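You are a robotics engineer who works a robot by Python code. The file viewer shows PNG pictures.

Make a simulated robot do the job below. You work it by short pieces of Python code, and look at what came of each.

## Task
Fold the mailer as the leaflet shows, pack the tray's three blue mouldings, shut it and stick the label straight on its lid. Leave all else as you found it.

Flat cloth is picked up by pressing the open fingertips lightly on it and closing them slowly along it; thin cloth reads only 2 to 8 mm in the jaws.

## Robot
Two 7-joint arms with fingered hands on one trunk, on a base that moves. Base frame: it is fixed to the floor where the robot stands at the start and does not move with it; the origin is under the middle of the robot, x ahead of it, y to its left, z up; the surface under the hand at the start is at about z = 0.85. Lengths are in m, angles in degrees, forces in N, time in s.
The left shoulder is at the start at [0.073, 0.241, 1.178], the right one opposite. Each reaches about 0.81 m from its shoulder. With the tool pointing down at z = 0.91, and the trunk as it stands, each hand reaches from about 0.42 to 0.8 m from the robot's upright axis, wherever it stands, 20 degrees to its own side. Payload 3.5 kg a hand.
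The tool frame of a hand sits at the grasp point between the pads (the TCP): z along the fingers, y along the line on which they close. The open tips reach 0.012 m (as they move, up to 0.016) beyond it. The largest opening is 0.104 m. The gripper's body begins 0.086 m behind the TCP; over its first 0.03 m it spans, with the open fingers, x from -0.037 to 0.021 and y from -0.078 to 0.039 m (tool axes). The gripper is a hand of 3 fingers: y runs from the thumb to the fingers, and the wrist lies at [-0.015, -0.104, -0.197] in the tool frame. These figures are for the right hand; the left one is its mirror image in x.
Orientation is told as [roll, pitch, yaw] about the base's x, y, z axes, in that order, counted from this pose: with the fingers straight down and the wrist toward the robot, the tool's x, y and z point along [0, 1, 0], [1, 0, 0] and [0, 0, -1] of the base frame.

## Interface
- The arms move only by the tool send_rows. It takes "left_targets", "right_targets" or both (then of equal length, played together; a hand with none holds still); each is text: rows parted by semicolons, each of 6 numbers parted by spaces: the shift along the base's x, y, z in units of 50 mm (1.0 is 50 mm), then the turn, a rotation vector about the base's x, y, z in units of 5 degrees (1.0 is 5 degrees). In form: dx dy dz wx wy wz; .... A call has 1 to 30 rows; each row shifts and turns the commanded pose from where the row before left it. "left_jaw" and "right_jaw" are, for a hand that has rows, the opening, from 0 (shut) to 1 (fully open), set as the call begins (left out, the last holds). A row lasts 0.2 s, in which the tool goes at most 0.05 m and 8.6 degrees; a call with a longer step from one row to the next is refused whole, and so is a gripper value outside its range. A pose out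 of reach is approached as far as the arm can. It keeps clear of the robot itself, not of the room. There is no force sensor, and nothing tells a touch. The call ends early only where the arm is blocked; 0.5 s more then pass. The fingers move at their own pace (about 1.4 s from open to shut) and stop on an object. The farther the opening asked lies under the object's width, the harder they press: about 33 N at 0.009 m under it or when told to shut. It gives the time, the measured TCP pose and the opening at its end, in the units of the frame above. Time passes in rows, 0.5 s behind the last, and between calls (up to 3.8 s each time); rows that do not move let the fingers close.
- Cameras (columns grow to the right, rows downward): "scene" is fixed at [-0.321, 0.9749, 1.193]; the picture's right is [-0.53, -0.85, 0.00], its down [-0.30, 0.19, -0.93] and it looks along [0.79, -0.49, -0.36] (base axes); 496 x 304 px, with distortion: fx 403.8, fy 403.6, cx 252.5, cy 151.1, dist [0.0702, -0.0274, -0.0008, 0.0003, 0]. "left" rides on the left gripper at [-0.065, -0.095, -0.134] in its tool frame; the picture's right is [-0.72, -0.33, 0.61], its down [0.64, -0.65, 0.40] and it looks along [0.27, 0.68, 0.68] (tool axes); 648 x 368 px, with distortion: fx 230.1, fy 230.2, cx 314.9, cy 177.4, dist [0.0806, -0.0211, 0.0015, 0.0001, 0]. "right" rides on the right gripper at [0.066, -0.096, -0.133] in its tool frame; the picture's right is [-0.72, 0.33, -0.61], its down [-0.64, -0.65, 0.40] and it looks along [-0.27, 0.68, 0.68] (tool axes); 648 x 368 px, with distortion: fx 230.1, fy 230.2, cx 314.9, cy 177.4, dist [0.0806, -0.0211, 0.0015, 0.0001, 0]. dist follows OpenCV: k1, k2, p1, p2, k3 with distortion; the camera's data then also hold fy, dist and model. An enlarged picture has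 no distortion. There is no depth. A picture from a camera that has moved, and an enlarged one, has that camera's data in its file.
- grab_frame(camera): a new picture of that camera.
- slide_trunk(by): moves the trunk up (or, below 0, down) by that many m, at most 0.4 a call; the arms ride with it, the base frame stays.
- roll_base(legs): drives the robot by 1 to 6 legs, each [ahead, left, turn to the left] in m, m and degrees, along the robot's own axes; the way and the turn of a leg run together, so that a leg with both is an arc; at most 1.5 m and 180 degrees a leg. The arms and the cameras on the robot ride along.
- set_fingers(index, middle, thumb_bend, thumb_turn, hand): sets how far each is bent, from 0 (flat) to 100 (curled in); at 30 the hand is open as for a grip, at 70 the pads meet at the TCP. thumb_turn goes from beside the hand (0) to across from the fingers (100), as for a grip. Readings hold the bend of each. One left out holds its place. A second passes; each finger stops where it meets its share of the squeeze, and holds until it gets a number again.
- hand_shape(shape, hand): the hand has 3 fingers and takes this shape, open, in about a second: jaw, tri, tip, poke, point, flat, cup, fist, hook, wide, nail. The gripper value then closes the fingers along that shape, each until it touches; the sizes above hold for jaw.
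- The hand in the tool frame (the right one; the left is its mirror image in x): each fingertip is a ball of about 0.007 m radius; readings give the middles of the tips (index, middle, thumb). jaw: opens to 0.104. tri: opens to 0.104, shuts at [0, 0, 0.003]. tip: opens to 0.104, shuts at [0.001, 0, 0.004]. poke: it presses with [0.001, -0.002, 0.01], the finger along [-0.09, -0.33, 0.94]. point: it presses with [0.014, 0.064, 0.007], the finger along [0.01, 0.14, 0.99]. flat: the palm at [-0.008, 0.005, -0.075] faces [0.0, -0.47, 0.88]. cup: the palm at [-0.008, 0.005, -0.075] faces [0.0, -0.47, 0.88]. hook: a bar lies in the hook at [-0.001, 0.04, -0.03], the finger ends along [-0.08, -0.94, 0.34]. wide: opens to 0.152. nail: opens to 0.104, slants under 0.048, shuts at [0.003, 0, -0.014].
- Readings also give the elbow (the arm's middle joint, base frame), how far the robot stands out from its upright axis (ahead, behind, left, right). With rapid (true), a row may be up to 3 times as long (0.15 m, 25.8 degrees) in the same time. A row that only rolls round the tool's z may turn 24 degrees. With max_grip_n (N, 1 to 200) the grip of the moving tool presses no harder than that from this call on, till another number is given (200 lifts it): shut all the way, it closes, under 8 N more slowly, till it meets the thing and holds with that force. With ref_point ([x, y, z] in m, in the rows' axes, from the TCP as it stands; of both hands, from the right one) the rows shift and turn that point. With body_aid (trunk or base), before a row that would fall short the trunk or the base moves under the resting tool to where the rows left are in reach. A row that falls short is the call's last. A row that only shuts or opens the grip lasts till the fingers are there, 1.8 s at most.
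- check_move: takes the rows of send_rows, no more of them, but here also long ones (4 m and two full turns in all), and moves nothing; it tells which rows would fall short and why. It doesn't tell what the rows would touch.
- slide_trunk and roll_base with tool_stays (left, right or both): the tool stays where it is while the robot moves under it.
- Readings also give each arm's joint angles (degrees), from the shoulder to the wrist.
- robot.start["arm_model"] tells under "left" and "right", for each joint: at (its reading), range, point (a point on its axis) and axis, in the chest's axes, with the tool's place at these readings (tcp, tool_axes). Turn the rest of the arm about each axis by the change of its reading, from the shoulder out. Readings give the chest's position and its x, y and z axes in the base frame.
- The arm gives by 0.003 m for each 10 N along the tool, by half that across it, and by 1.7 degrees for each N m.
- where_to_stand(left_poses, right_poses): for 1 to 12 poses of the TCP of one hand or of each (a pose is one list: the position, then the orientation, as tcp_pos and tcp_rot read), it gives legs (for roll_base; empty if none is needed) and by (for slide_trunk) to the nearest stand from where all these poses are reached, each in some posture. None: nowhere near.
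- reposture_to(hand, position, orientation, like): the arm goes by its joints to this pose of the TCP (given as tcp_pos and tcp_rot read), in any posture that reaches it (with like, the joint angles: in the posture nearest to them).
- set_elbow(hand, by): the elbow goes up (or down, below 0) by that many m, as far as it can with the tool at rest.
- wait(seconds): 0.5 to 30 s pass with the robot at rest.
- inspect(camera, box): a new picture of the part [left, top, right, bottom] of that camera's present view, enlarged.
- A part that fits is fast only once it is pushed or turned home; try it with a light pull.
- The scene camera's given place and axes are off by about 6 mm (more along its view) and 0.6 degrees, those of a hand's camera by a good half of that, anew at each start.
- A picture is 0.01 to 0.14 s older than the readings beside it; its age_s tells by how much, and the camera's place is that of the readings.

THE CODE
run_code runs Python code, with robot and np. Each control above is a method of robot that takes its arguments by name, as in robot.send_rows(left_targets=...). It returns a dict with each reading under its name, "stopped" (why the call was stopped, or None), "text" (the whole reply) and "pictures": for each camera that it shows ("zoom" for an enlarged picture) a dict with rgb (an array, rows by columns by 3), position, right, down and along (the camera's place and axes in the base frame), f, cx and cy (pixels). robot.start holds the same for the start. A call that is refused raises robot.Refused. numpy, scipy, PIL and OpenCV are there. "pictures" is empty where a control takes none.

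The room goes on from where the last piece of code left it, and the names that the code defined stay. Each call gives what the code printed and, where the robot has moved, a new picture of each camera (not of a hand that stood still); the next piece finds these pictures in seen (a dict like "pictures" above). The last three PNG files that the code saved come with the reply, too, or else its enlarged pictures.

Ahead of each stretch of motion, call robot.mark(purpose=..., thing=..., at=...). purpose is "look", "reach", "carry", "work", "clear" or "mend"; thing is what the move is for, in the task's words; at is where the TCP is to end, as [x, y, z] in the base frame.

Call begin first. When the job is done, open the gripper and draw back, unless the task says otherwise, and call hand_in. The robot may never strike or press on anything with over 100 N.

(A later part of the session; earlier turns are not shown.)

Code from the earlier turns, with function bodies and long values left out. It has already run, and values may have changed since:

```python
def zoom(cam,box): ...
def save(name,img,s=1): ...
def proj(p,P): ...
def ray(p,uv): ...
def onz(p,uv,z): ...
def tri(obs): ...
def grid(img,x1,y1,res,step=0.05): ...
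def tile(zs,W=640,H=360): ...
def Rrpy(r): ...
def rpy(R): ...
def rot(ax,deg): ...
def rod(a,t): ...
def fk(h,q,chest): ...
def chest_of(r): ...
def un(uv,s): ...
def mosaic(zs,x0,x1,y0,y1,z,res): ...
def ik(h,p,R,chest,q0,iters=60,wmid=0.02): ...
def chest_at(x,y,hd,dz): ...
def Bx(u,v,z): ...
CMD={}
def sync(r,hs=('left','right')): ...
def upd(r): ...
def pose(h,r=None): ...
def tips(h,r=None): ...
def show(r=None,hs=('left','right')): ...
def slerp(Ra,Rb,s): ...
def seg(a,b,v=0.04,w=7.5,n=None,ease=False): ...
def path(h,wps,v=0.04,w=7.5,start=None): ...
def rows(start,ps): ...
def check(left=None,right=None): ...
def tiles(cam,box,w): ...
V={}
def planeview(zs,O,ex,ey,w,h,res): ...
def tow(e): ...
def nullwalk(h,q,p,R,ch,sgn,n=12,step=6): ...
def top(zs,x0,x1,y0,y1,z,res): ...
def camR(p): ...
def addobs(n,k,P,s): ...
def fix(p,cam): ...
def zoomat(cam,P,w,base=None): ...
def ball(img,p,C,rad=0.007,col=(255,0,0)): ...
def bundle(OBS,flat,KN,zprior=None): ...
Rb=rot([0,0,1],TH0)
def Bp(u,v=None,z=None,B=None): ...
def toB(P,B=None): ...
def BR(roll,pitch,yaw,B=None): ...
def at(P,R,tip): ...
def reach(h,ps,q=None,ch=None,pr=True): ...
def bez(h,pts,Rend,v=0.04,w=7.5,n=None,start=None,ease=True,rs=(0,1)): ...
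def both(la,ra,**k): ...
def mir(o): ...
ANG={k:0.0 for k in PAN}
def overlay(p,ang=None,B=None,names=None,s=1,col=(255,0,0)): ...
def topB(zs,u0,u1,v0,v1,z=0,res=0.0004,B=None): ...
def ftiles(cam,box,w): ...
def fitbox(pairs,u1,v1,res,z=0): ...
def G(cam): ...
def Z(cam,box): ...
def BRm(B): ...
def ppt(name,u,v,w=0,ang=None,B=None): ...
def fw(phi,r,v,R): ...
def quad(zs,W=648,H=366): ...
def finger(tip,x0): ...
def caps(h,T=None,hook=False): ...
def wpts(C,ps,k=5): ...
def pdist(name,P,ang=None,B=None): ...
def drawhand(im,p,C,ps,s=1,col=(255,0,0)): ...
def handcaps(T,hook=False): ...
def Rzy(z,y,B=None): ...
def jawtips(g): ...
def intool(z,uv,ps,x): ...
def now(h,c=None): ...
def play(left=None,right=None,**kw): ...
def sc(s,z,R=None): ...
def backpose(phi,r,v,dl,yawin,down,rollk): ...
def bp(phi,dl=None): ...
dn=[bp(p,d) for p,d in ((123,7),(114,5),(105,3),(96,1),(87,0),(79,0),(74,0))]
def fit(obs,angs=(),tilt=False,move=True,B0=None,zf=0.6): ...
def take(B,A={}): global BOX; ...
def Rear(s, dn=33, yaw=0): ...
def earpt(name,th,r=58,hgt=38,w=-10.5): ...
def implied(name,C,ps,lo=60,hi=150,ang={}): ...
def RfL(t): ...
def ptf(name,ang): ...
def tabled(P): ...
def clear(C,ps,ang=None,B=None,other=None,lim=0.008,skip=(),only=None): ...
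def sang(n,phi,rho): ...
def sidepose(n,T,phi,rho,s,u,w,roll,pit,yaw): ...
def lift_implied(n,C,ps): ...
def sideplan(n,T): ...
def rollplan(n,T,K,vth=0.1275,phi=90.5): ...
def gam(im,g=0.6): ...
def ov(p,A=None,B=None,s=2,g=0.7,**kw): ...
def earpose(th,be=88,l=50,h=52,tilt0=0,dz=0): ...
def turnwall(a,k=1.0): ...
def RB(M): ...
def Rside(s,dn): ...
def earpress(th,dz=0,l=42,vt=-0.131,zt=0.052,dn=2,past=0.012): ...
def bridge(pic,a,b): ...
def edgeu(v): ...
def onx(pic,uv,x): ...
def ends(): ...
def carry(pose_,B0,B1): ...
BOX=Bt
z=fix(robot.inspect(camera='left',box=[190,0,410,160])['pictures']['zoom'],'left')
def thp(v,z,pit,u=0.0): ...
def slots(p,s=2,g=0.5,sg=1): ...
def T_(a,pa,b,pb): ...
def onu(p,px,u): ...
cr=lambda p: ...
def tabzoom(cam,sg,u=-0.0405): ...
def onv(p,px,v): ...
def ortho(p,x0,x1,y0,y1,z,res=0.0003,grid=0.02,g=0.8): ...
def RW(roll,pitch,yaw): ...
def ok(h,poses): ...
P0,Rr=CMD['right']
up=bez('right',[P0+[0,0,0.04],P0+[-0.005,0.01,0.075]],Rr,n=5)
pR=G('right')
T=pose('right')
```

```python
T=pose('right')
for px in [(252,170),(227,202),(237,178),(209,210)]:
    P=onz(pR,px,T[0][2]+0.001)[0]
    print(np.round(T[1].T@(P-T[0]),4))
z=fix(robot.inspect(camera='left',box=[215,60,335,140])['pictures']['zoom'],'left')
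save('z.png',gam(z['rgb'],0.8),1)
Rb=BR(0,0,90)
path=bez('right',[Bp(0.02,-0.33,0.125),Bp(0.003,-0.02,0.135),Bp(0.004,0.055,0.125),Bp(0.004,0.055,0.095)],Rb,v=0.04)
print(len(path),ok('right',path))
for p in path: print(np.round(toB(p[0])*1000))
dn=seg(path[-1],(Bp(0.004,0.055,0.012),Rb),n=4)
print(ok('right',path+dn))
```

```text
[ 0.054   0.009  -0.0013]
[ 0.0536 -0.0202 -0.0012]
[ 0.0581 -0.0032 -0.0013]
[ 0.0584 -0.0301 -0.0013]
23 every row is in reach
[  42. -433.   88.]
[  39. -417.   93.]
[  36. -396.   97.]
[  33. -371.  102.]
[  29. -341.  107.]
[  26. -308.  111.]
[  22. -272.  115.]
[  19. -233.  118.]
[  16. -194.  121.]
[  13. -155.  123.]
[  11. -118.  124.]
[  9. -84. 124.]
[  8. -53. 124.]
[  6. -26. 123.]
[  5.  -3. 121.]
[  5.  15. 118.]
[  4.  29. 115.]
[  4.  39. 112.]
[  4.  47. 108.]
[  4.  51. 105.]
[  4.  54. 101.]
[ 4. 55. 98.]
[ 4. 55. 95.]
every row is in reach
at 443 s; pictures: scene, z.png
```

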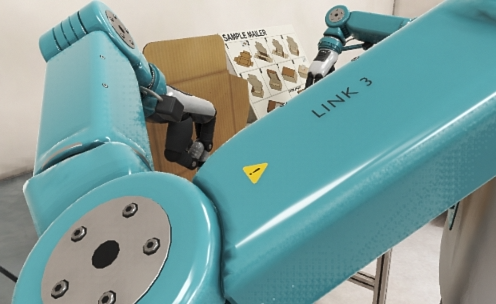

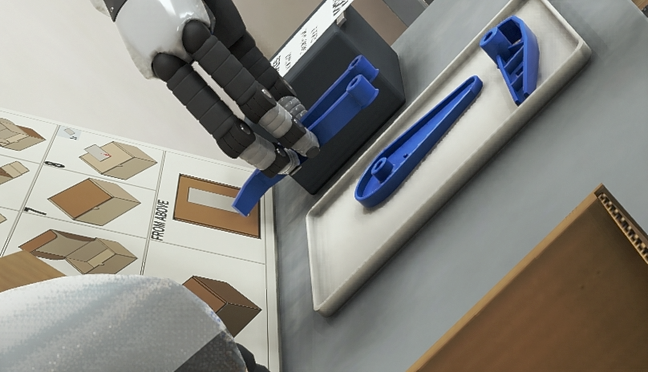

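```python
far=onv(z,(243,210),toB(T[0])[1]) 
print(far)
robot.mark(purpose='carry',thing='blue moulding (fork)',at=list(map(float,Bp(0.004,0.055,0.012))))
path=bez('right',[Bp(0.02,-0.33,0.125),Bp(0.003,-0.02,0.135),Bp(0.004,0.055,0.125),Bp(0.004,0.055,0.095)],Rb,n=18)
Lp=bez('left',[Bp(-0.012,0.17,0.125),Bp(-0.015,0.205,0.118)],CMD['left'][1],n=6)
Lp=Lp+[Lp[-1]]*(len(path)-len(Lp))
print(ok('left',Lp),ok('right',path))
play(left=Lp,right=path)
pR=G('right');pL=G('left')
save('r.png',ov(pR),1);save('l.png',ov(pL),1)
```

```text
[ 102.6385 -446.8151   75.5492]
every row is in reach every row is in reach
t 447.7 stopped None
left [0.1263 0.8321 0.9706] [ -0.3  -9.4 -61.6] err mm [ 0.5 -0.1 -0.4] deg [ 0.4  0.5 -0. ] gap 0.0 poke [71.0, 93.0, 100.0, 100.0]
   q [38.9, 58.7, -24.0, 101.4, 105.3, -80.8, -57.5] tips [[-0.0028, -0.0018, 0.0028], [0.0089, -0.0033, -0.0474], [-0.0058, -0.0037, -0.0412]]
right [0.2084 0.7088 0.9522] [ -0.3   0.3 116.5] err mm [-1.5  2.2  4.2] deg [-0.1 -0.4 -0.1] gap 0.0205 jaw [62.0, 63.0, 61.0, 100.0]
   q [72.3, -1.5, -64.4, 70.8, 76.6, -72.8, -33.3] tips [[0.0059, 0.0186, 0.004], [-0.0111, 0.0159, 0.0035], [-0.0001, -0.0197, 0.0035]]
at 448 s; pictures: scene, right, left, r.png, l.png
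```

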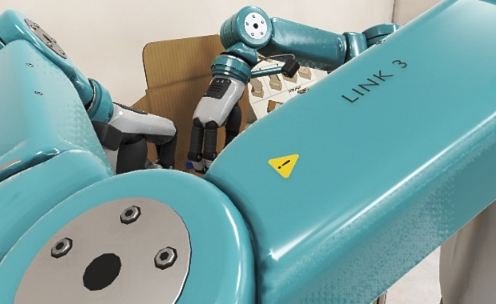

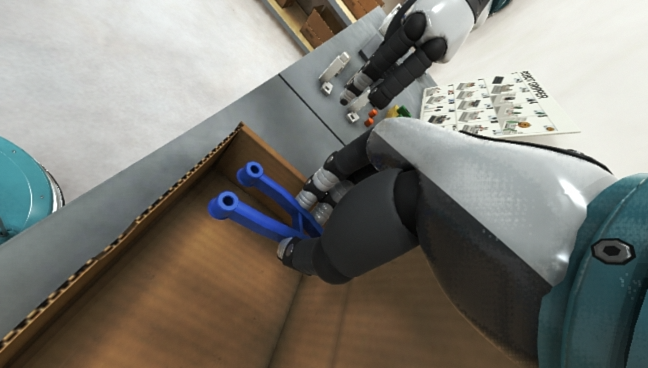

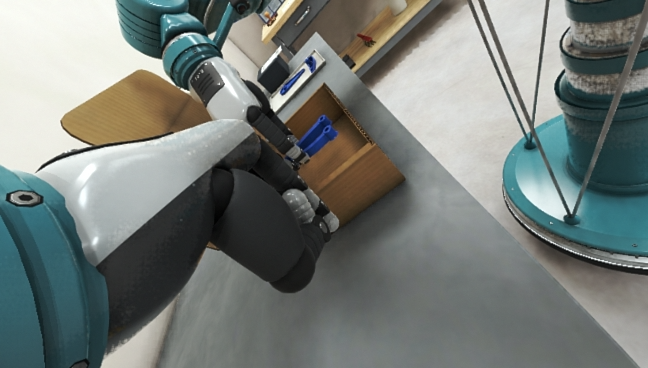

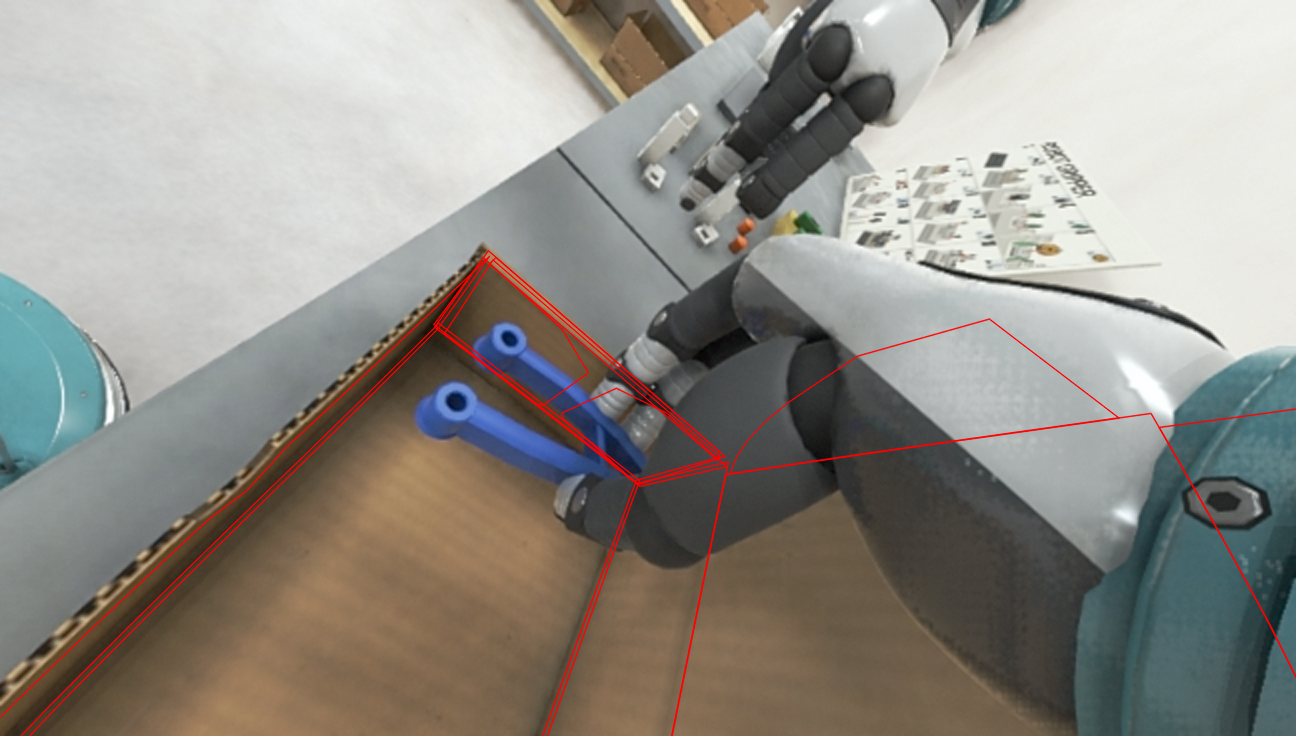

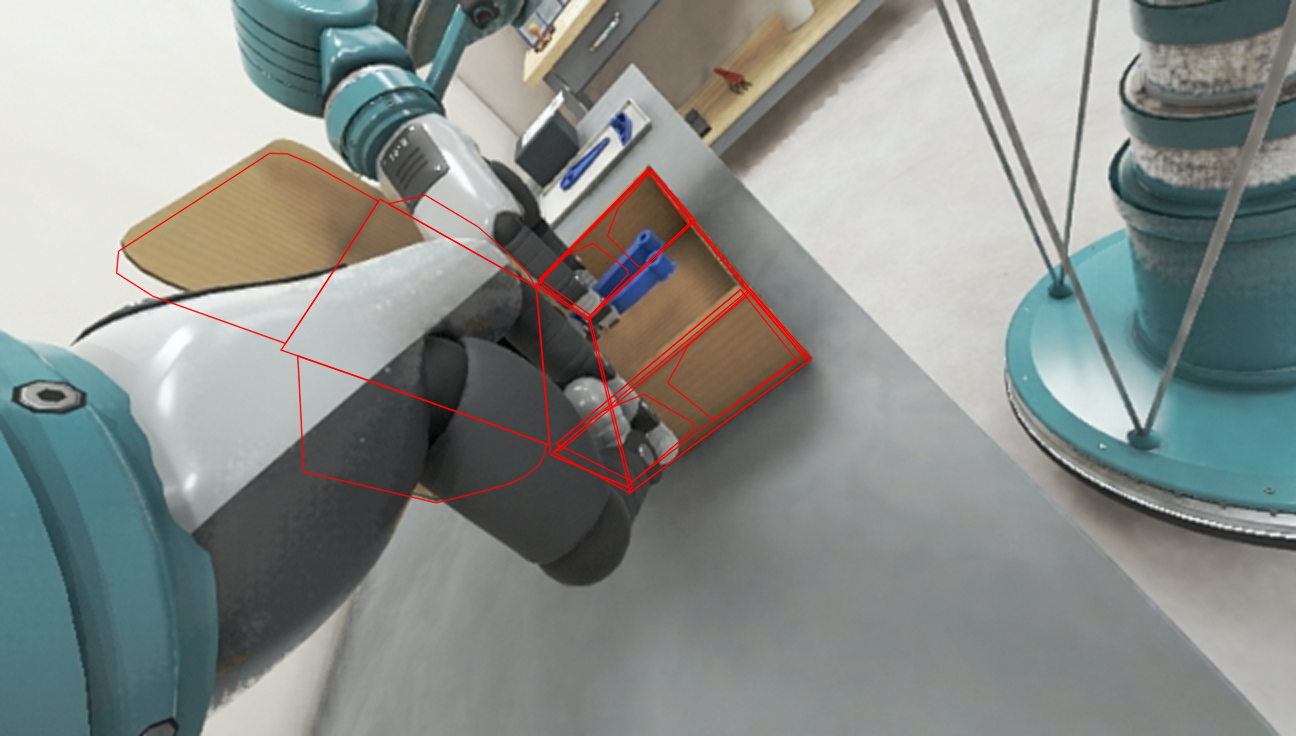

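```python
C=caps('right')
print(type(C), C if not isinstance(C,dict) else {k:v for k,v in C.items()})
for v in (0.055,0.05):
    print(clear(C,(Bp(0.004,v,0.013),Rb),ANG,BOX,lim=0.02))
```

```text
<class 'list'> [('index1', array([ 0.011,  0.029, -0.076]), array([ 0.0084,  0.0427, -0.0321]), 0.0095), ('index2', array([ 0.0084,  0.0427, -0.0321]), array([ 0.0068,  0.0301, -0.0059]), 0.0092), ('index3', array([ 0.0068,  0.0301, -0.0059]), array([0.0059, 0.0186, 0.004 ]), 0.0073), ('middle1', array([-0.014,  0.029, -0.076]), array([-0.0126,  0.0413, -0.0317]), 0.0095), ('middle2', array([-0.0126,  0.0413, -0.0317]), array([-0.0116,  0.0278, -0.006 ]), 0.0092), ('middle3', array([-0.0116,  0.0278, -0.006 ]), array([-0.0111,  0.0159,  0.0035]), 0.0073), ('thumb1', array([ 0.003, -0.034, -0.097]), array([ 0.0017, -0.0279, -0.0539]), 0.015), ('thumb2', array([ 0.0017, -0.0279, -0.0539]), array([ 0.0006, -0.0228, -0.0183]), 0.0105), ('thumb3', array([ 0.0006, -0.0228, -0.0183]), array([-0.0001, -0.0197,  0.0035]), 0.0078), ('knuckles', array([ 0.01 ,  0.024, -0.08 ]), array([-0.015,  0.024, -0.08 ]), 0.012), ('palm', array([ 0.002,  0.008, -0.092]), array([-0.004, -0.05 , -0.135]), 0.018), ('palm', array([-0.014,  0.008, -0.092]), array([-0.02 , -0.05 , -0.135]), 0.018), ('flange', array([-0.015, -0.062, -0.15 ]), array([-0.015, -0.075, -0.165]), 0.035), ('wrist', array([-0.015, -0.104, -0.197]), array([-0.015, -0.11 , -0.205]), 0.046), ('cam', array([ 0.068, -0.102, -0.139]), array([ 0.07 , -0.108, -0.145]), 0.018), ('bracket', array([ 0.062, -0.1  , -0.142]), array([ 0.   , -0.075, -0.145]), 0.009)]
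{'index2-base': 9.7, 'index3-base': 1.7, 'middle2-base': 9.8, 'middle3-base': 2.2, 'thumb3-base': 1.7, 'index1-feL': 6.9, 'index2-feL': 7.2, 'middle1-feL': 18.8, 'middle2-feL': 19.1, 'index1-beL': 11.3, 'index2-beL': 11.6, 'middle1-beL': 8.2, 'middle2-beL': 8.5, 'index1-outL': 9.4, 'index2-outL': 9.7, 'middle1-outL': 10.8, 'middle2-outL': 11.1, 'index1-brL': 11.4, 'middle1-brL': 12.1, 'index1-inL': 3.0, 'index2-inL': 3.3, 'index3-inL': 18.0, 'middle1-inL': 4.4, 'middle2-inL': 4.7, 'index2-table': 12.7, 'index3-table': 4.7, 'middle2-table': 12.8, 'middle3-table': 5.2, 'thumb3-table': 4.7}
{'index2-base': 9.7, 'index3-base': 1.7, 'middle2-base': 9.8, 'middle3-base': 2.2, 'thumb3-base': 1.7, 'index1-feL': 11.9, 'index2-feL': 12.2, 'index1-beL': 15.4, 'index2-beL': 15.7, 'middle1-beL': 13.2, 'middle2-beL': 13.5, 'index1-outL': 14.4, 'index2-outL': 14.7, 'middle1-outL': 15.8, 'middle2-outL': 16.1, 'index1-brL': 16.3, 'middle1-brL': 17.0, 'index1-inL': 8.0, 'index2-inL': 8.3, 'middle1-inL': 9.4, 'middle2-inL': 9.7, 'index2-table': 12.7, 'index3-table': 4.7, 'middle2-table': 12.8, 'middle3-table': 5.2, 'thumb3-table': 4.7}
at 448 s; pictures: none, as the robot has not moved
```

```python
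from scipy.spatial.transform import Rotation as _Ro
eu=Bp(1,0,0)-Bp(0,0,0); ev=Bp(0,1,0)-Bp(0,0,0)
def rax(a,d): return _Ro.from_rotvec(np.array(a)/np.linalg.norm(a)*np.radians(d)).as_matrix()
Rt=rax(eu,7)@Rb
goal=(Bp(0.003,0.049,0.012),Rt)
dn=bez('right',[Bp(0.003,0.049,0.07),goal[0]],Rt,n=6,rs=(0,0.5))
print(clear(C,(Bp(0.003,0.052,0.016),Rt),ANG,BOX,lim=0.012))
print(ok('right',dn))
play(right=dn)
print(toB(pose('right')[0]))
```

```text
{'index3-base': 7.0, 'middle3-base': 7.2, 'thumb3-base': 2.3, 'index1-inL': 10.2, 'index2-inL': 10.5, 'middle1-inL': 11.5, 'middle2-inL': 11.8, 'index3-table': 10.0, 'middle3-table': 10.2, 'thumb3-table': 5.3}
every row is in reach
t 449.4 stopped None
right [0.2118 0.7015 0.8684] [ -0.1  -6.7 116.7] err mm [0.1 0.7 3.4] deg [-0.2 -0.2  0.1] gap 0.021 jaw [62.0, 63.0, 61.0, 100.0]
   q [61.1, 1.3, -63.2, 67.1, 77.2, -62.9, -46.5] tips [[0.0059, 0.0186, 0.004], [-0.0111, 0.0159, 0.0035], [-0.0001, -0.0197, 0.0035]]
[0.0034 0.0496 0.0154]
at 449 s; pictures: scene, right
```

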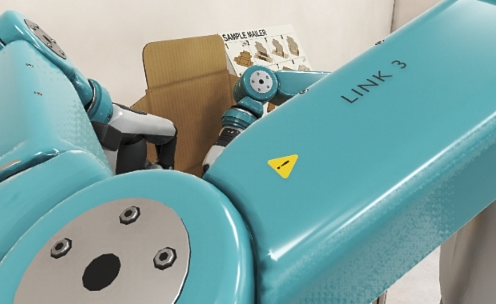

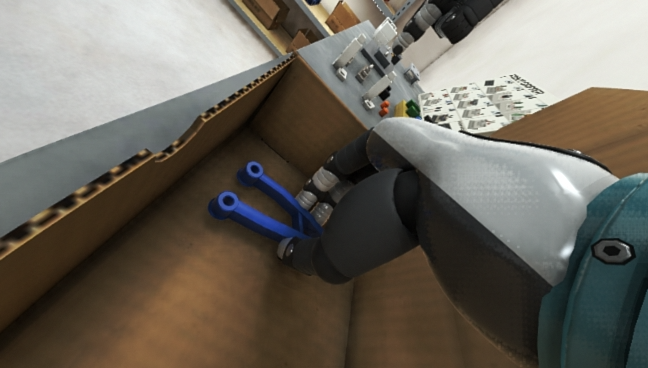

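```python
Rc=RW(-4,0,107)
Pc=np.array([0.480,0.192,0.8625])
cur=CMD['right']
robot.mark(purpose='clear',thing='blue moulding (fork)',at=list(map(float,Bp(0.005,0.02,0.11))))
up=[cur]+bez('right',[Bp(0.003,0.047,0.06),Bp(0.003,0.045,0.10),Bp(0.005,0.01,0.112)],Rb,n=5,ease=False)
go=bez('right',[Bp(0.012,-0.2,0.13),Pc+[-0.01,0.03,0.10],Pc+[0,0,0.05]],Rc,start=up[-1],n=16)
print(ok('right',up+go))
play(right=up,right_jaw=0.35)
robot.mark(purpose='reach',thing='blue moulding (cover)',at=list(map(float,Pc)))
play(right=go,right_jaw=0.66)
pR=G('right');pL=G('left')
save('r.png',gam(pR['rgb'],0.8),2)
z=fix(robot.inspect(camera='left',box=[290,70,420,220])['pictures']['zoom'],'left')
save('z.png',gam(z['rgb'],0.6),1)
```

```text
every row is in reach
t 451.8 stopped None
right [0.2295 0.667  0.9668] [ -0.5   0.1 116.6] err mm [-1.4  0.2  1.8] deg [ 0.1 -0.5  0. ] gap 0.0364 jaw [56.0, 56.0, 56.0, 100.0]
   q [72.4, 5.9, -62.1, 78.2, 79.3, -75.9, -33.4] tips [[0.0062, 0.025, 0.0041], [-0.0111, 0.026, 0.0039], [-0.0008, -0.0259, 0.0027]]
t 456.0 stopped None
right [0.4789 0.1927 0.9134] [ -4.2   0.1 107.2] err mm [-1.1  0.7  0.9] deg [-0.  -0.2  0.2] gap 0.0679 jaw [44.0, 44.0, 45.0, 99.0]
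   q [68.2, 47.7, -41.9, 38.9, 95.1, -94.8, -102.5] tips [[0.006, 0.0409, 0.0048], [-0.0112, 0.0414, 0.004], [-0.0001, -0.0423, 0.0032]]
at 456 s; pictures: scene, right, r.png, z.png
```

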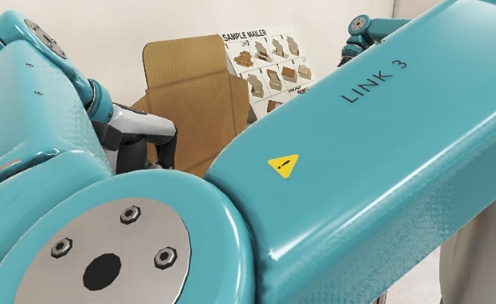

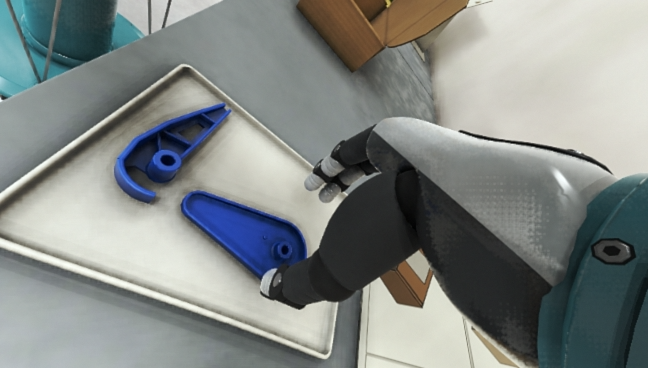

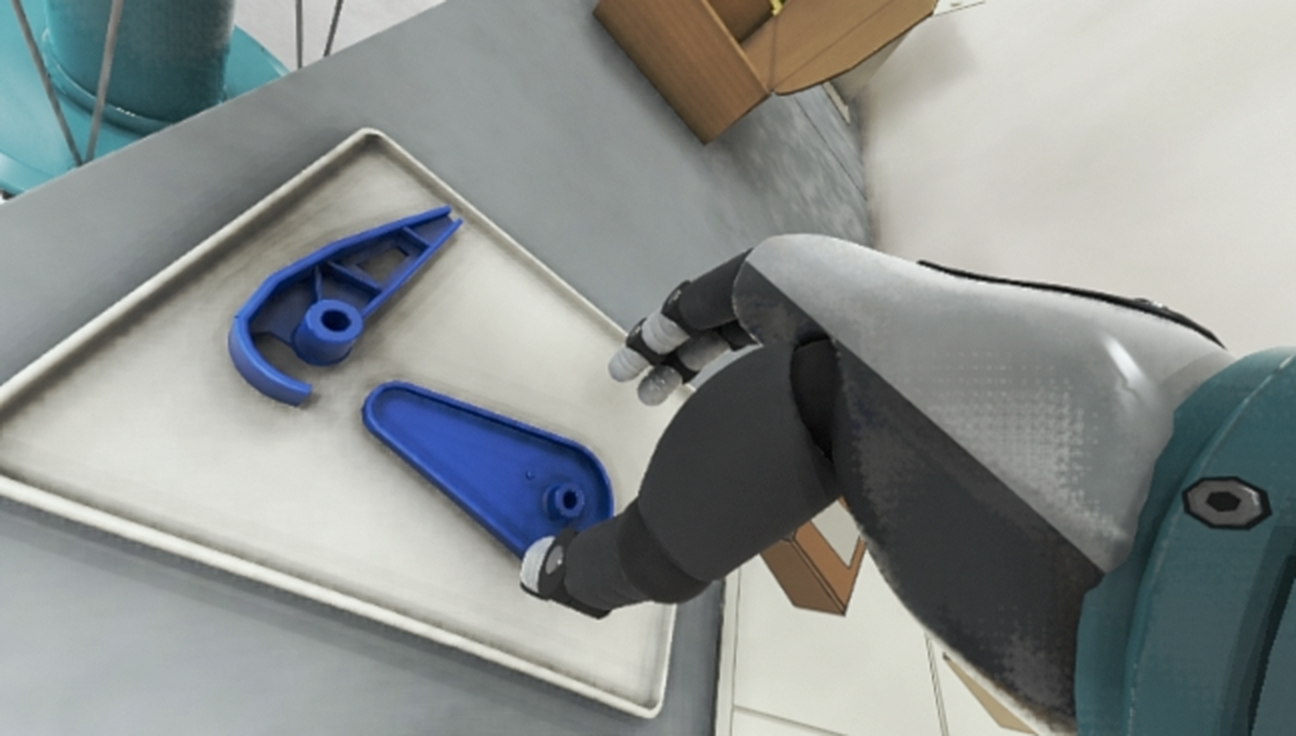

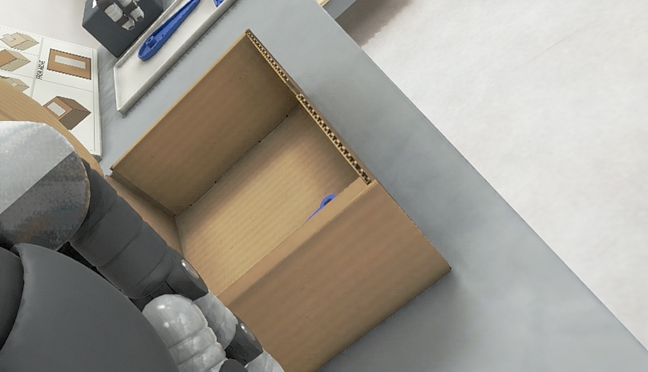

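```python
o=ortho(pR,0.32,0.56,0.10,0.28,0.863)
print(type(o))
save('o.png',o,1)
V['covR']=pR
```

```text
<class 'numpy.ndarray'>
at 456 s; pictures: o.png
```

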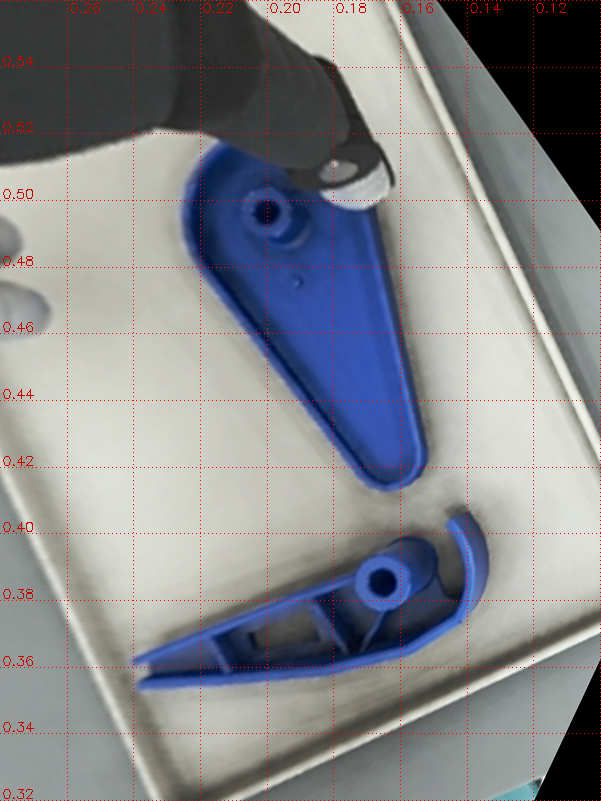

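```python
Pc=np.array([0.483,0.1915,0.8615])
for R_,nm in [(RW(0,0,107),'0,0,107'),(RW(-1,0,107),'-1'),(RW(-2,0,107),'-2'),(RW(0,0,104),'104'),(RW(0,-5,107),'p-5'),(RW(0,0,110),'110')]:
    ps=seg(CMD['right'],(Pc,R_),n=4)
    print(nm,ok('right',ps)[:400])
```

```text
0,0,107 right hand would fall short: row 4 (row 4: the arm is stretched; short by 0.013 m and 1.0 degrees; the last pose is in reach with the trunk moved by -0.15 m; with body_ai
-1 right hand would fall short: row 4 (row 4: the arm is stretched; short by 0.01 m and 1.0 degrees; the last pose is in reach with the trunk moved by -0.15 m; with body_aid
-2 right hand would fall short: row 4 (row 4: the arm is stretched; short by 0.005 m and 0.0 degrees; the last pose is in reach with the trunk moved by -0.1 m; with body_aid
104 right hand would fall short: row 4 (row 4: the arm is stretched; short by 0.007 m and 1.0 degrees; the last pose is in reach with the trunk moved by -0.15 m; with body_ai
p-5 right hand would fall short: row 3, 4 (row 3: the arm is stretched; short by 0.012 m and 1.0 degrees; the last pose is in reach with the trunk moved by -0.15 m; with body
110 right hand would fall short: row 3, 4 (row 3: the arm is stretched; short by 0.007 m and 1.0 degrees; the last pose is in reach with the trunk moved by -0.15 m; with body
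at 456 s; pictures: scene
```

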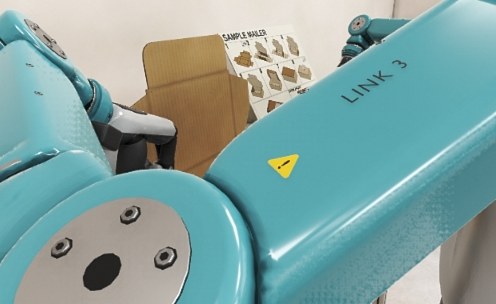

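```python
Rc=RW(-5,0,108)
print(np.round(Rc,3))
Pc=np.array([0.4835,0.1915,0.8615])
ps=bez('right',[Pc+[0,0,0.02],Pc],Rc,n=4)
s=ok('right',ps);print(s)
if s.startswith('every'):
    robot.mark(purpose='reach',thing='blue moulding (cover)',at=list(map(float,Pc)))
    play(right=ps)
    pR=G('right'); save('r.png',gam(pR['rgb'],0.8),2)
    print(tips('right'))
```

```text
[[-0.947 -0.309  0.083]
 [-0.308  0.951  0.027]
 [-0.087  0.    -0.996]]
every row is in reach
t 457.2 stopped None
right [0.4839 0.1924 0.8666] [ -5.4  -0.1 108. ] err mm [0.4 0.9 5.1] deg [ 0.2 -0.3 -0. ] gap 0.0675 jaw [44.0, 44.0, 45.0, 99.0]
   q [69.2, 41.4, -42.4, 23.8, 92.6, -91.6, -114.5] tips [[0.006, 0.0409, 0.0048], [-0.0112, 0.0414, 0.004], [-0.0001, -0.0423, 0.0032]]
[[0.466  0.2296 0.8613]
 [0.4821 0.2353 0.8637]
 [0.4974 0.1523 0.8633]]
at 457 s; pictures: scene, right, r.png
```

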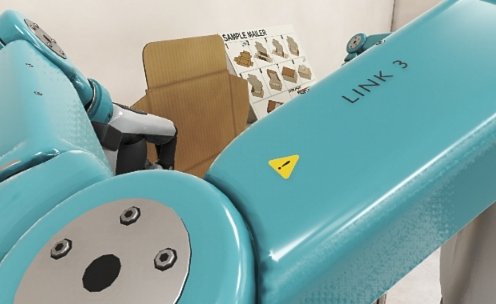

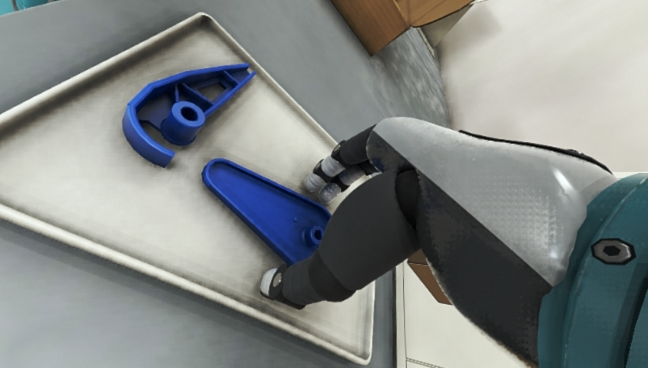

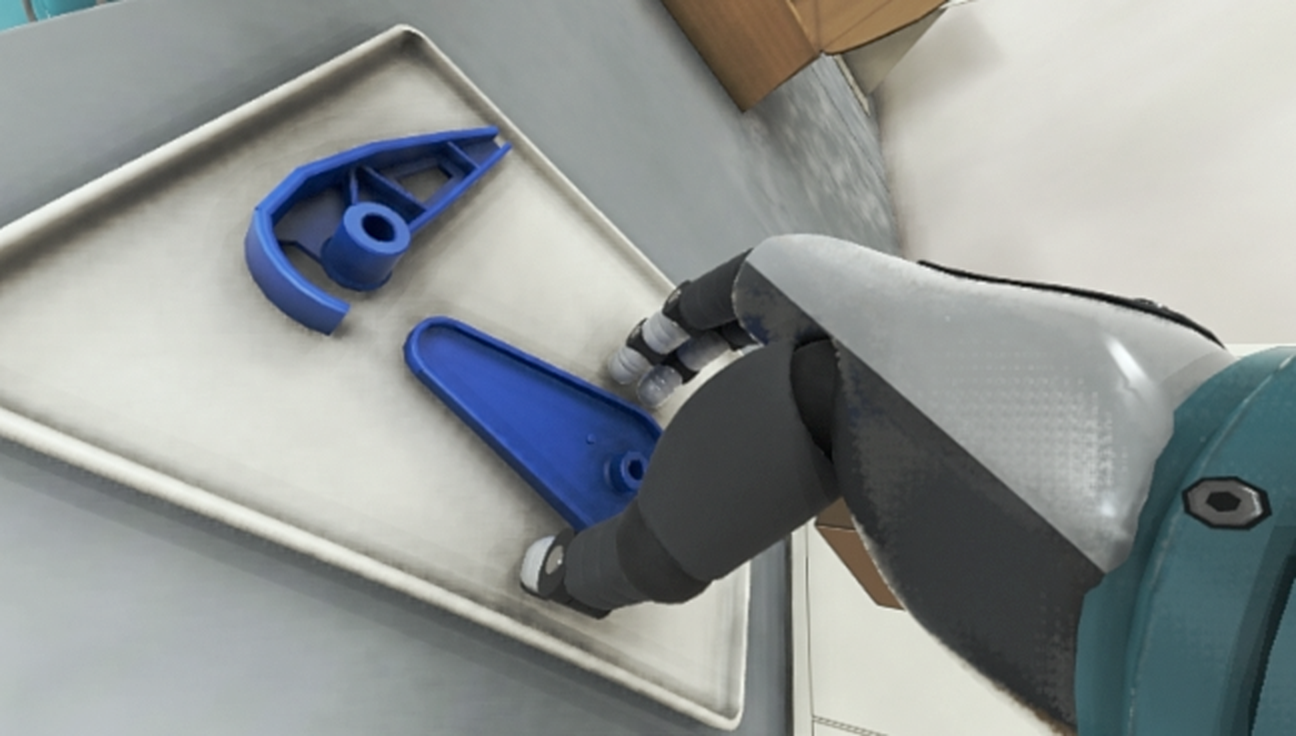

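```python
Rc=RW(-4.5,-2,108)
ps=[(np.array([0.4825,0.1920,0.8605]),Rc)]
s=ok('right',ps);print(s)
if s.startswith('every'):
    play(right=ps)
    print(tips('right'))
    play(right=[CMD['right']],right_jaw=0,max_grip_n=14)
    print(tips('right'))
    pR=G('right'); save('r.png',gam(pR['rgb'],0.8),2)
```

```text
every row is in reach
t 457.8 stopped None
right [0.4834 0.1931 0.8662] [ -5.2  -1.2 107.8] err mm [0.9 1.1 5.7] deg [-0.5 -0.9 -0.2] gap 0.0683 jaw [44.0, 44.0, 44.0, 99.0]
   q [75.1, 36.7, -43.6, 9.5, 90.6, -92.9, -121.7] tips [[0.006, 0.0409, 0.0048], [-0.0112, 0.0414, 0.004], [0.0, -0.0428, 0.0031]]
[[0.4656 0.2304 0.8617]
 [0.4817 0.2361 0.8641]
 [0.4967 0.1525 0.8622]]
t 458.8 stopped None
right [0.4846 0.191  0.8668] [ -5.1  -0.9 107.9] err mm [ 2.1 -1.   6.3] deg [-0.9 -0.9 -0.1] gap 0.0579 jaw [50.0, 52.0, 44.0, 100.0]
   q [75.2, 36.7, -43.7, 9.5, 90.5, -92.8, -121.7] tips [[0.0056, 0.0313, 0.0035], [-0.0106, 0.03, 0.0038], [-0.0001, -0.0421, 0.003]]
[[0.4699 0.2192 0.8633]
 [0.4857 0.2229 0.8644]
 [0.4979 0.1511 0.8632]]
at 459 s; pictures: scene, right, r.png
```

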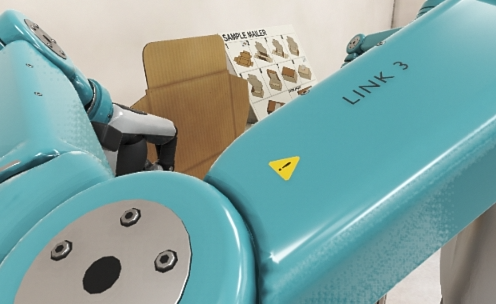

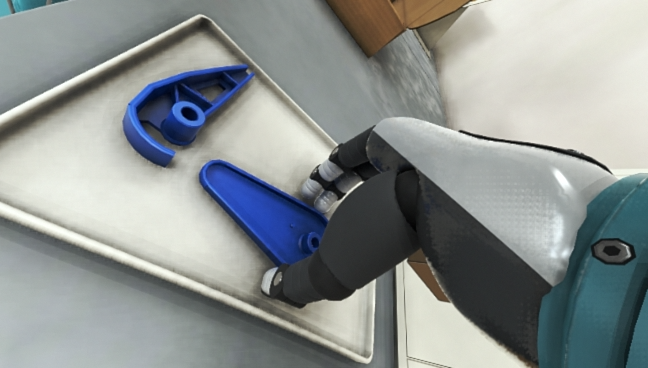

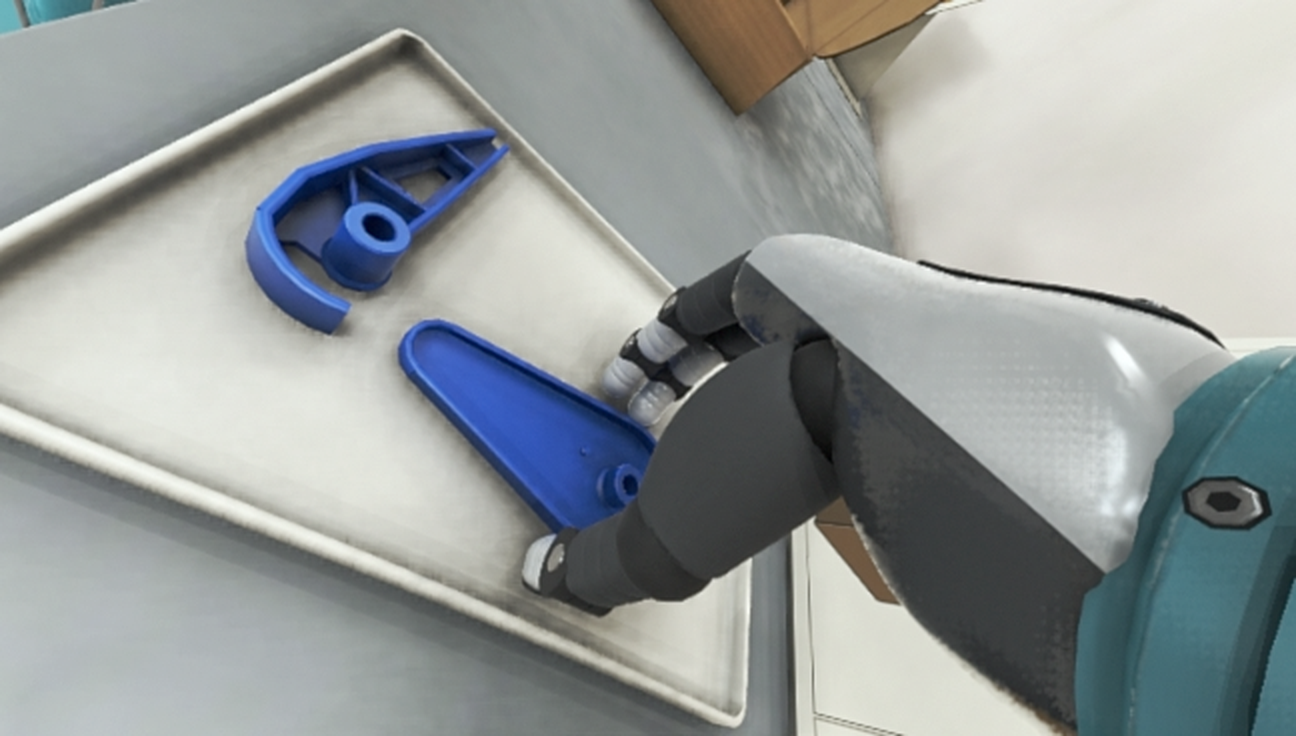

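```python
p=(CMD['right'][0]+[0,0,0.0035],CMD['right'][1])
play(right=[p]*4,right_jaw=0,max_grip_n=14)
print(tips('right'))
pR=G('right'); save('r.png',gam(pR['rgb'],0.8),2)
```

```text
t 460.3 stopped None
right [0.4828 0.1938 0.868 ] [ -5.1  -1.7 108.4] err mm [0.3 1.8 4. ] deg [-0.1 -0.7  0.4] gap 0.0417 jaw [61.0, 59.0, 49.0, 100.0]
   q [72.4, 38.7, -41.6, 15.7, 90.9, -93.4, -118.8] tips [[0.0063, 0.0183, 0.0045], [-0.011, 0.0224, 0.0031], [0.0007, -0.0394, 0.003]]
[[0.4714 0.2094 0.8635]
 [0.4864 0.2187 0.8666]
 [0.4948 0.1564 0.8638]]
at 460 s; pictures: scene, right, r.png
```

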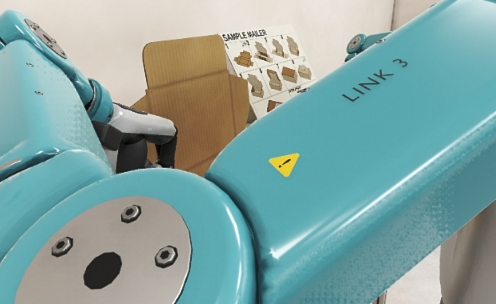

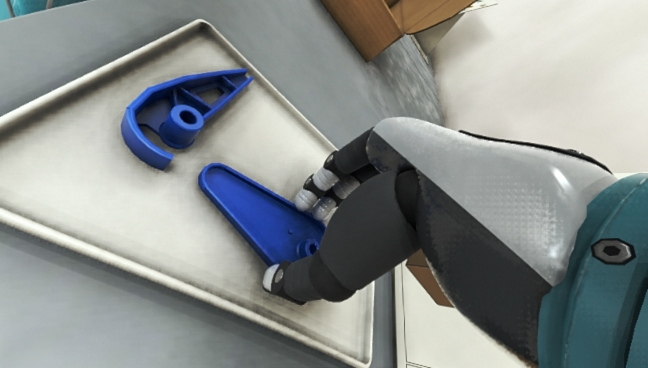

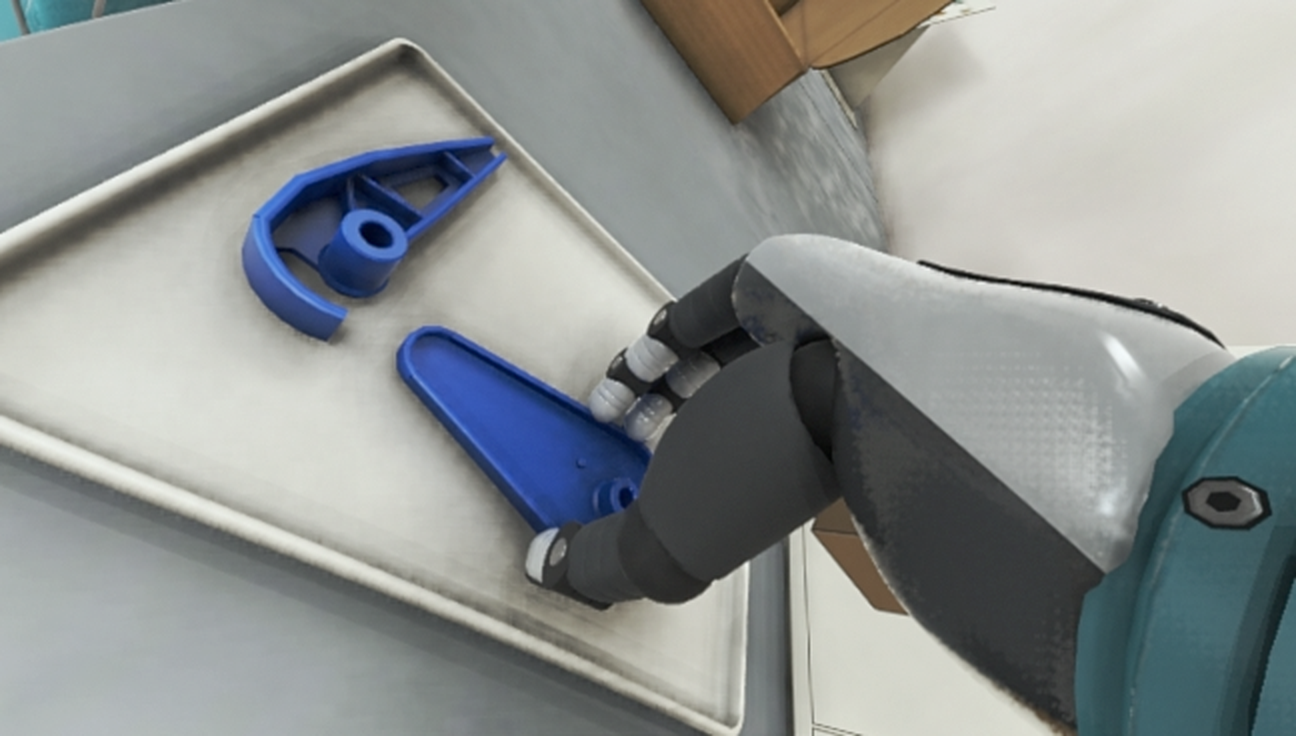

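```python
robot.mark(purpose='carry',thing='blue moulding (cover)',at=list(map(float,Bp(0.01,-0.01,0.012))))
P0,Rr=CMD['right']
up=[(P0+np.array(d),Rr) for d in [(0,0,0.005),(-0.001,0,0.013),(-0.003,0.002,0.026),(-0.006,0.006,0.042)]]
play(right=up)
pR=G('right'); save('r.png',gam(pR['rgb'],0.8),2)
z=fix(robot.inspect(camera='left',box=[255,30,335,110])['pictures']['zoom'],'left')
save('z.png',gam(z['rgb'],0.8),1)
```

```text
t 461.7 stopped None
right [0.4769 0.198  0.909 ] [ -5.1  -1.5 108.6] err mm [0.4 0.  3. ] deg [-0.3 -0.7  0.6] gap 0.0365 jaw [64.0, 59.0, 53.0, 100.0]
   q [67.0, 47.6, -41.7, 38.9, 96.9, -94.3, -104.2] tips [[0.0063, 0.016, 0.0038], [-0.0113, 0.0214, 0.0037], [0.0, -0.0367, 0.0027]]
at 462 s; pictures: scene, right, r.png, z.png
```

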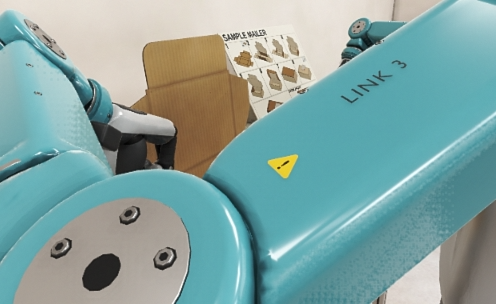

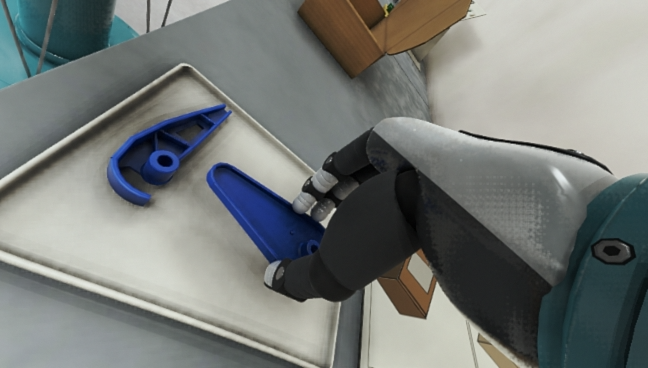

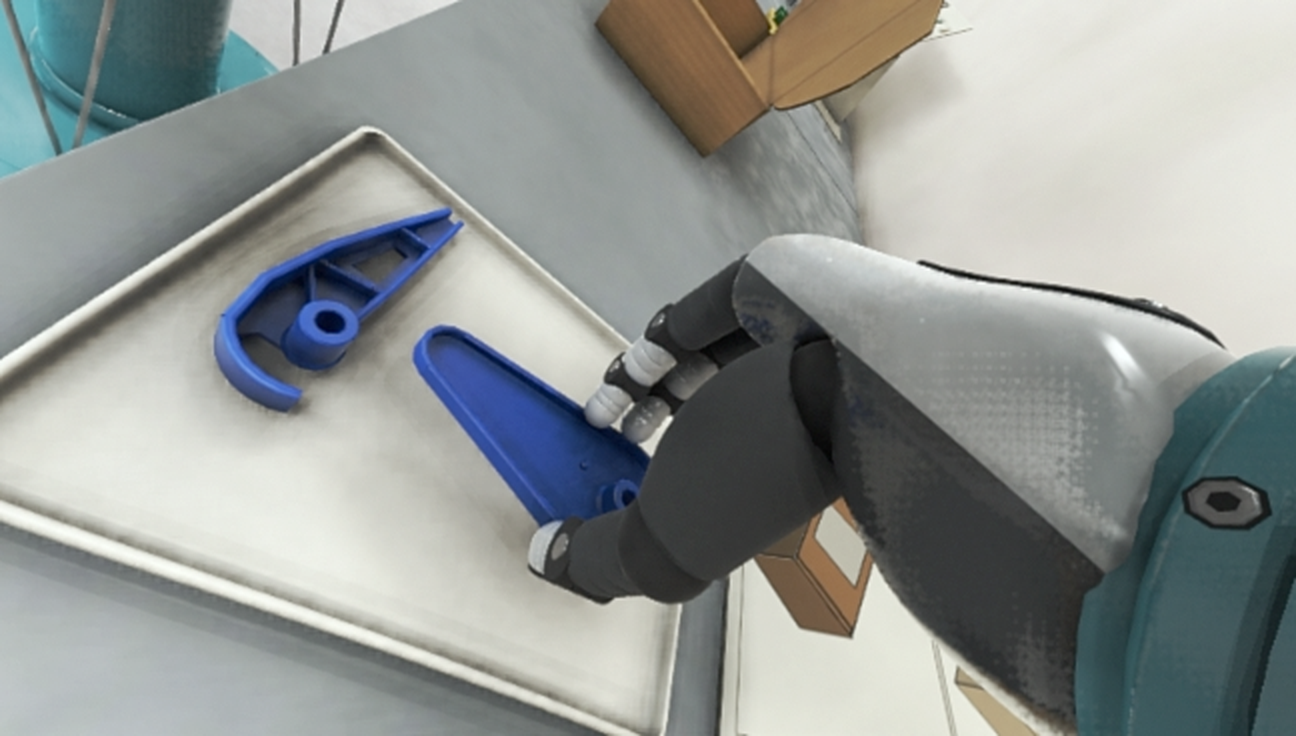

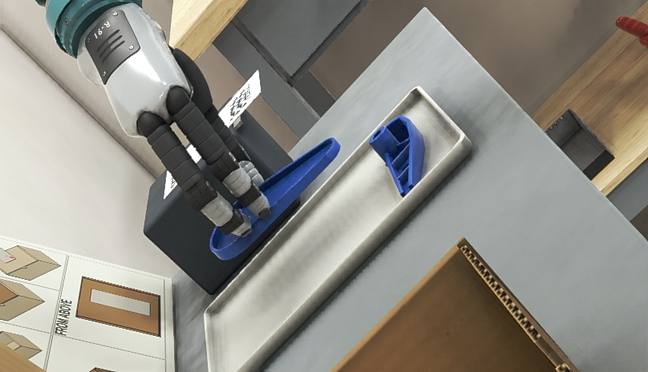

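```python
z0=fix(robot.inspect(camera='right',box=[190,150,350,290])['pictures']['zoom'],'right')
r=robot.wait(seconds=2);upd(r);show(r,('right',))
z1=fix(robot.inspect(camera='right',box=[190,150,350,290])['pictures']['zoom'],'right')
save('z.png',np.hstack([gam(z0['rgb'],0.7),gam(z1['rgb'],0.7)]),1)
zl=fix(robot.inspect(camera='left',box=[270,50,310,85])['pictures']['zoom'],'left')
save('zl.png',gam(zl['rgb'],0.7),1)
pR=G('right')
T=pose('right')
print(tri([(pR,(213,165)),(z,(337,141))]))
```

```text
t 463.7 stopped None
right [0.4769 0.1982 0.909 ] [ -5.   -1.6 108.4] err mm [0.4 0.2 3. ] deg [-0.2 -0.6  0.4] gap 0.0365 jaw [64.0, 59.0, 53.0, 100.0]
   q [67.1, 47.5, -41.7, 38.8, 96.9, -94.4, -104.3] tips [[0.0063, 0.016, 0.0038], [-0.0113, 0.0214, 0.0037], [0.0, -0.0367, 0.0027]]
(array([0.4089, 0.1767, 0.8917]), [array([1.6, 0.9]), array([ 1.3, -1.1])])
at 464 s; pictures: scene, z.png, zl.png
```

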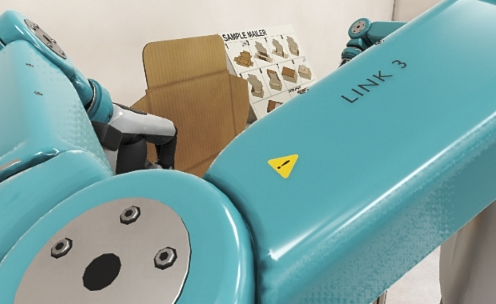

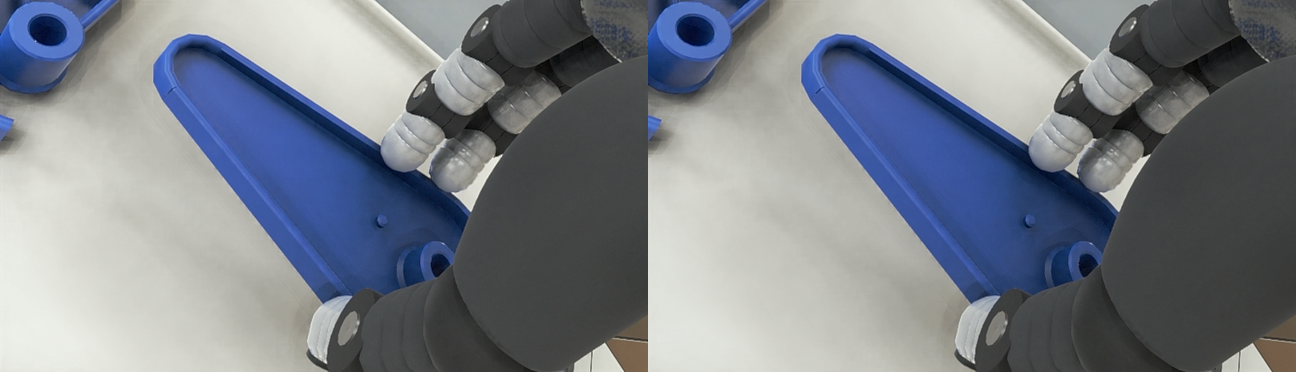

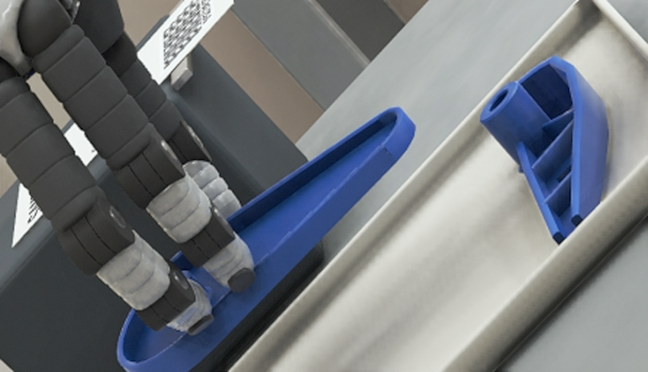

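```python
Rb2=BR(0,0,92)
path=bez('right',[Bp(0.02,-0.45,0.15),Bp(0.018,-0.10,0.145),Bp(0.018,0.0,0.135),Bp(0.018,0.0,0.095)],Rb2,n=22)
for p in path[::2]: print(np.round(toB(p[0])*1000))
dn=seg(path[-1],(Bp(0.018,0.0,0.013),Rb2),n=4)
s=ok('right',path+dn);print(s)
print(clear(caps('right'),(Bp(0.018,0.0,0.016),Rb2),dict(ANG,lid=-3),BOX,lim=0.03))
print(clear(caps('right'),(Bp(0.018,0.0,0.09),Rb2),dict(ANG,lid=-3),BOX,lim=0.03))
```

```text
[  15. -511.   63.]
[  16. -480.   84.]
[  17. -427.  105.]
[  18. -353.  121.]
[  18. -267.  131.]
[  18. -182.  135.]
[  18. -109.  133.]
[ 18. -56. 127.]
[ 18. -22. 118.]
[ 18.  -6. 108.]
[18. -0. 99.]
every row is in reach
{'index2-base': 12.6, 'index3-base': 4.9, 'middle2-base': 13.1, 'middle3-base': 5.0, 'thumb2-base': 24.8, 'thumb3-base': 5.5, 'flange-lid': 23.9, 'wrist-lid': 18.0, 'wrist-flap': 19.6, 'wrist-wingR': 18.2, 'index2-table': 15.6, 'index3-table': 7.9, 'middle2-table': 16.1, 'middle3-table': 8.0, 'thumb2-table': 27.8, 'thumb3-table': 8.5}
{'wrist-flap': 28.5}
at 464 s; pictures: scene
```

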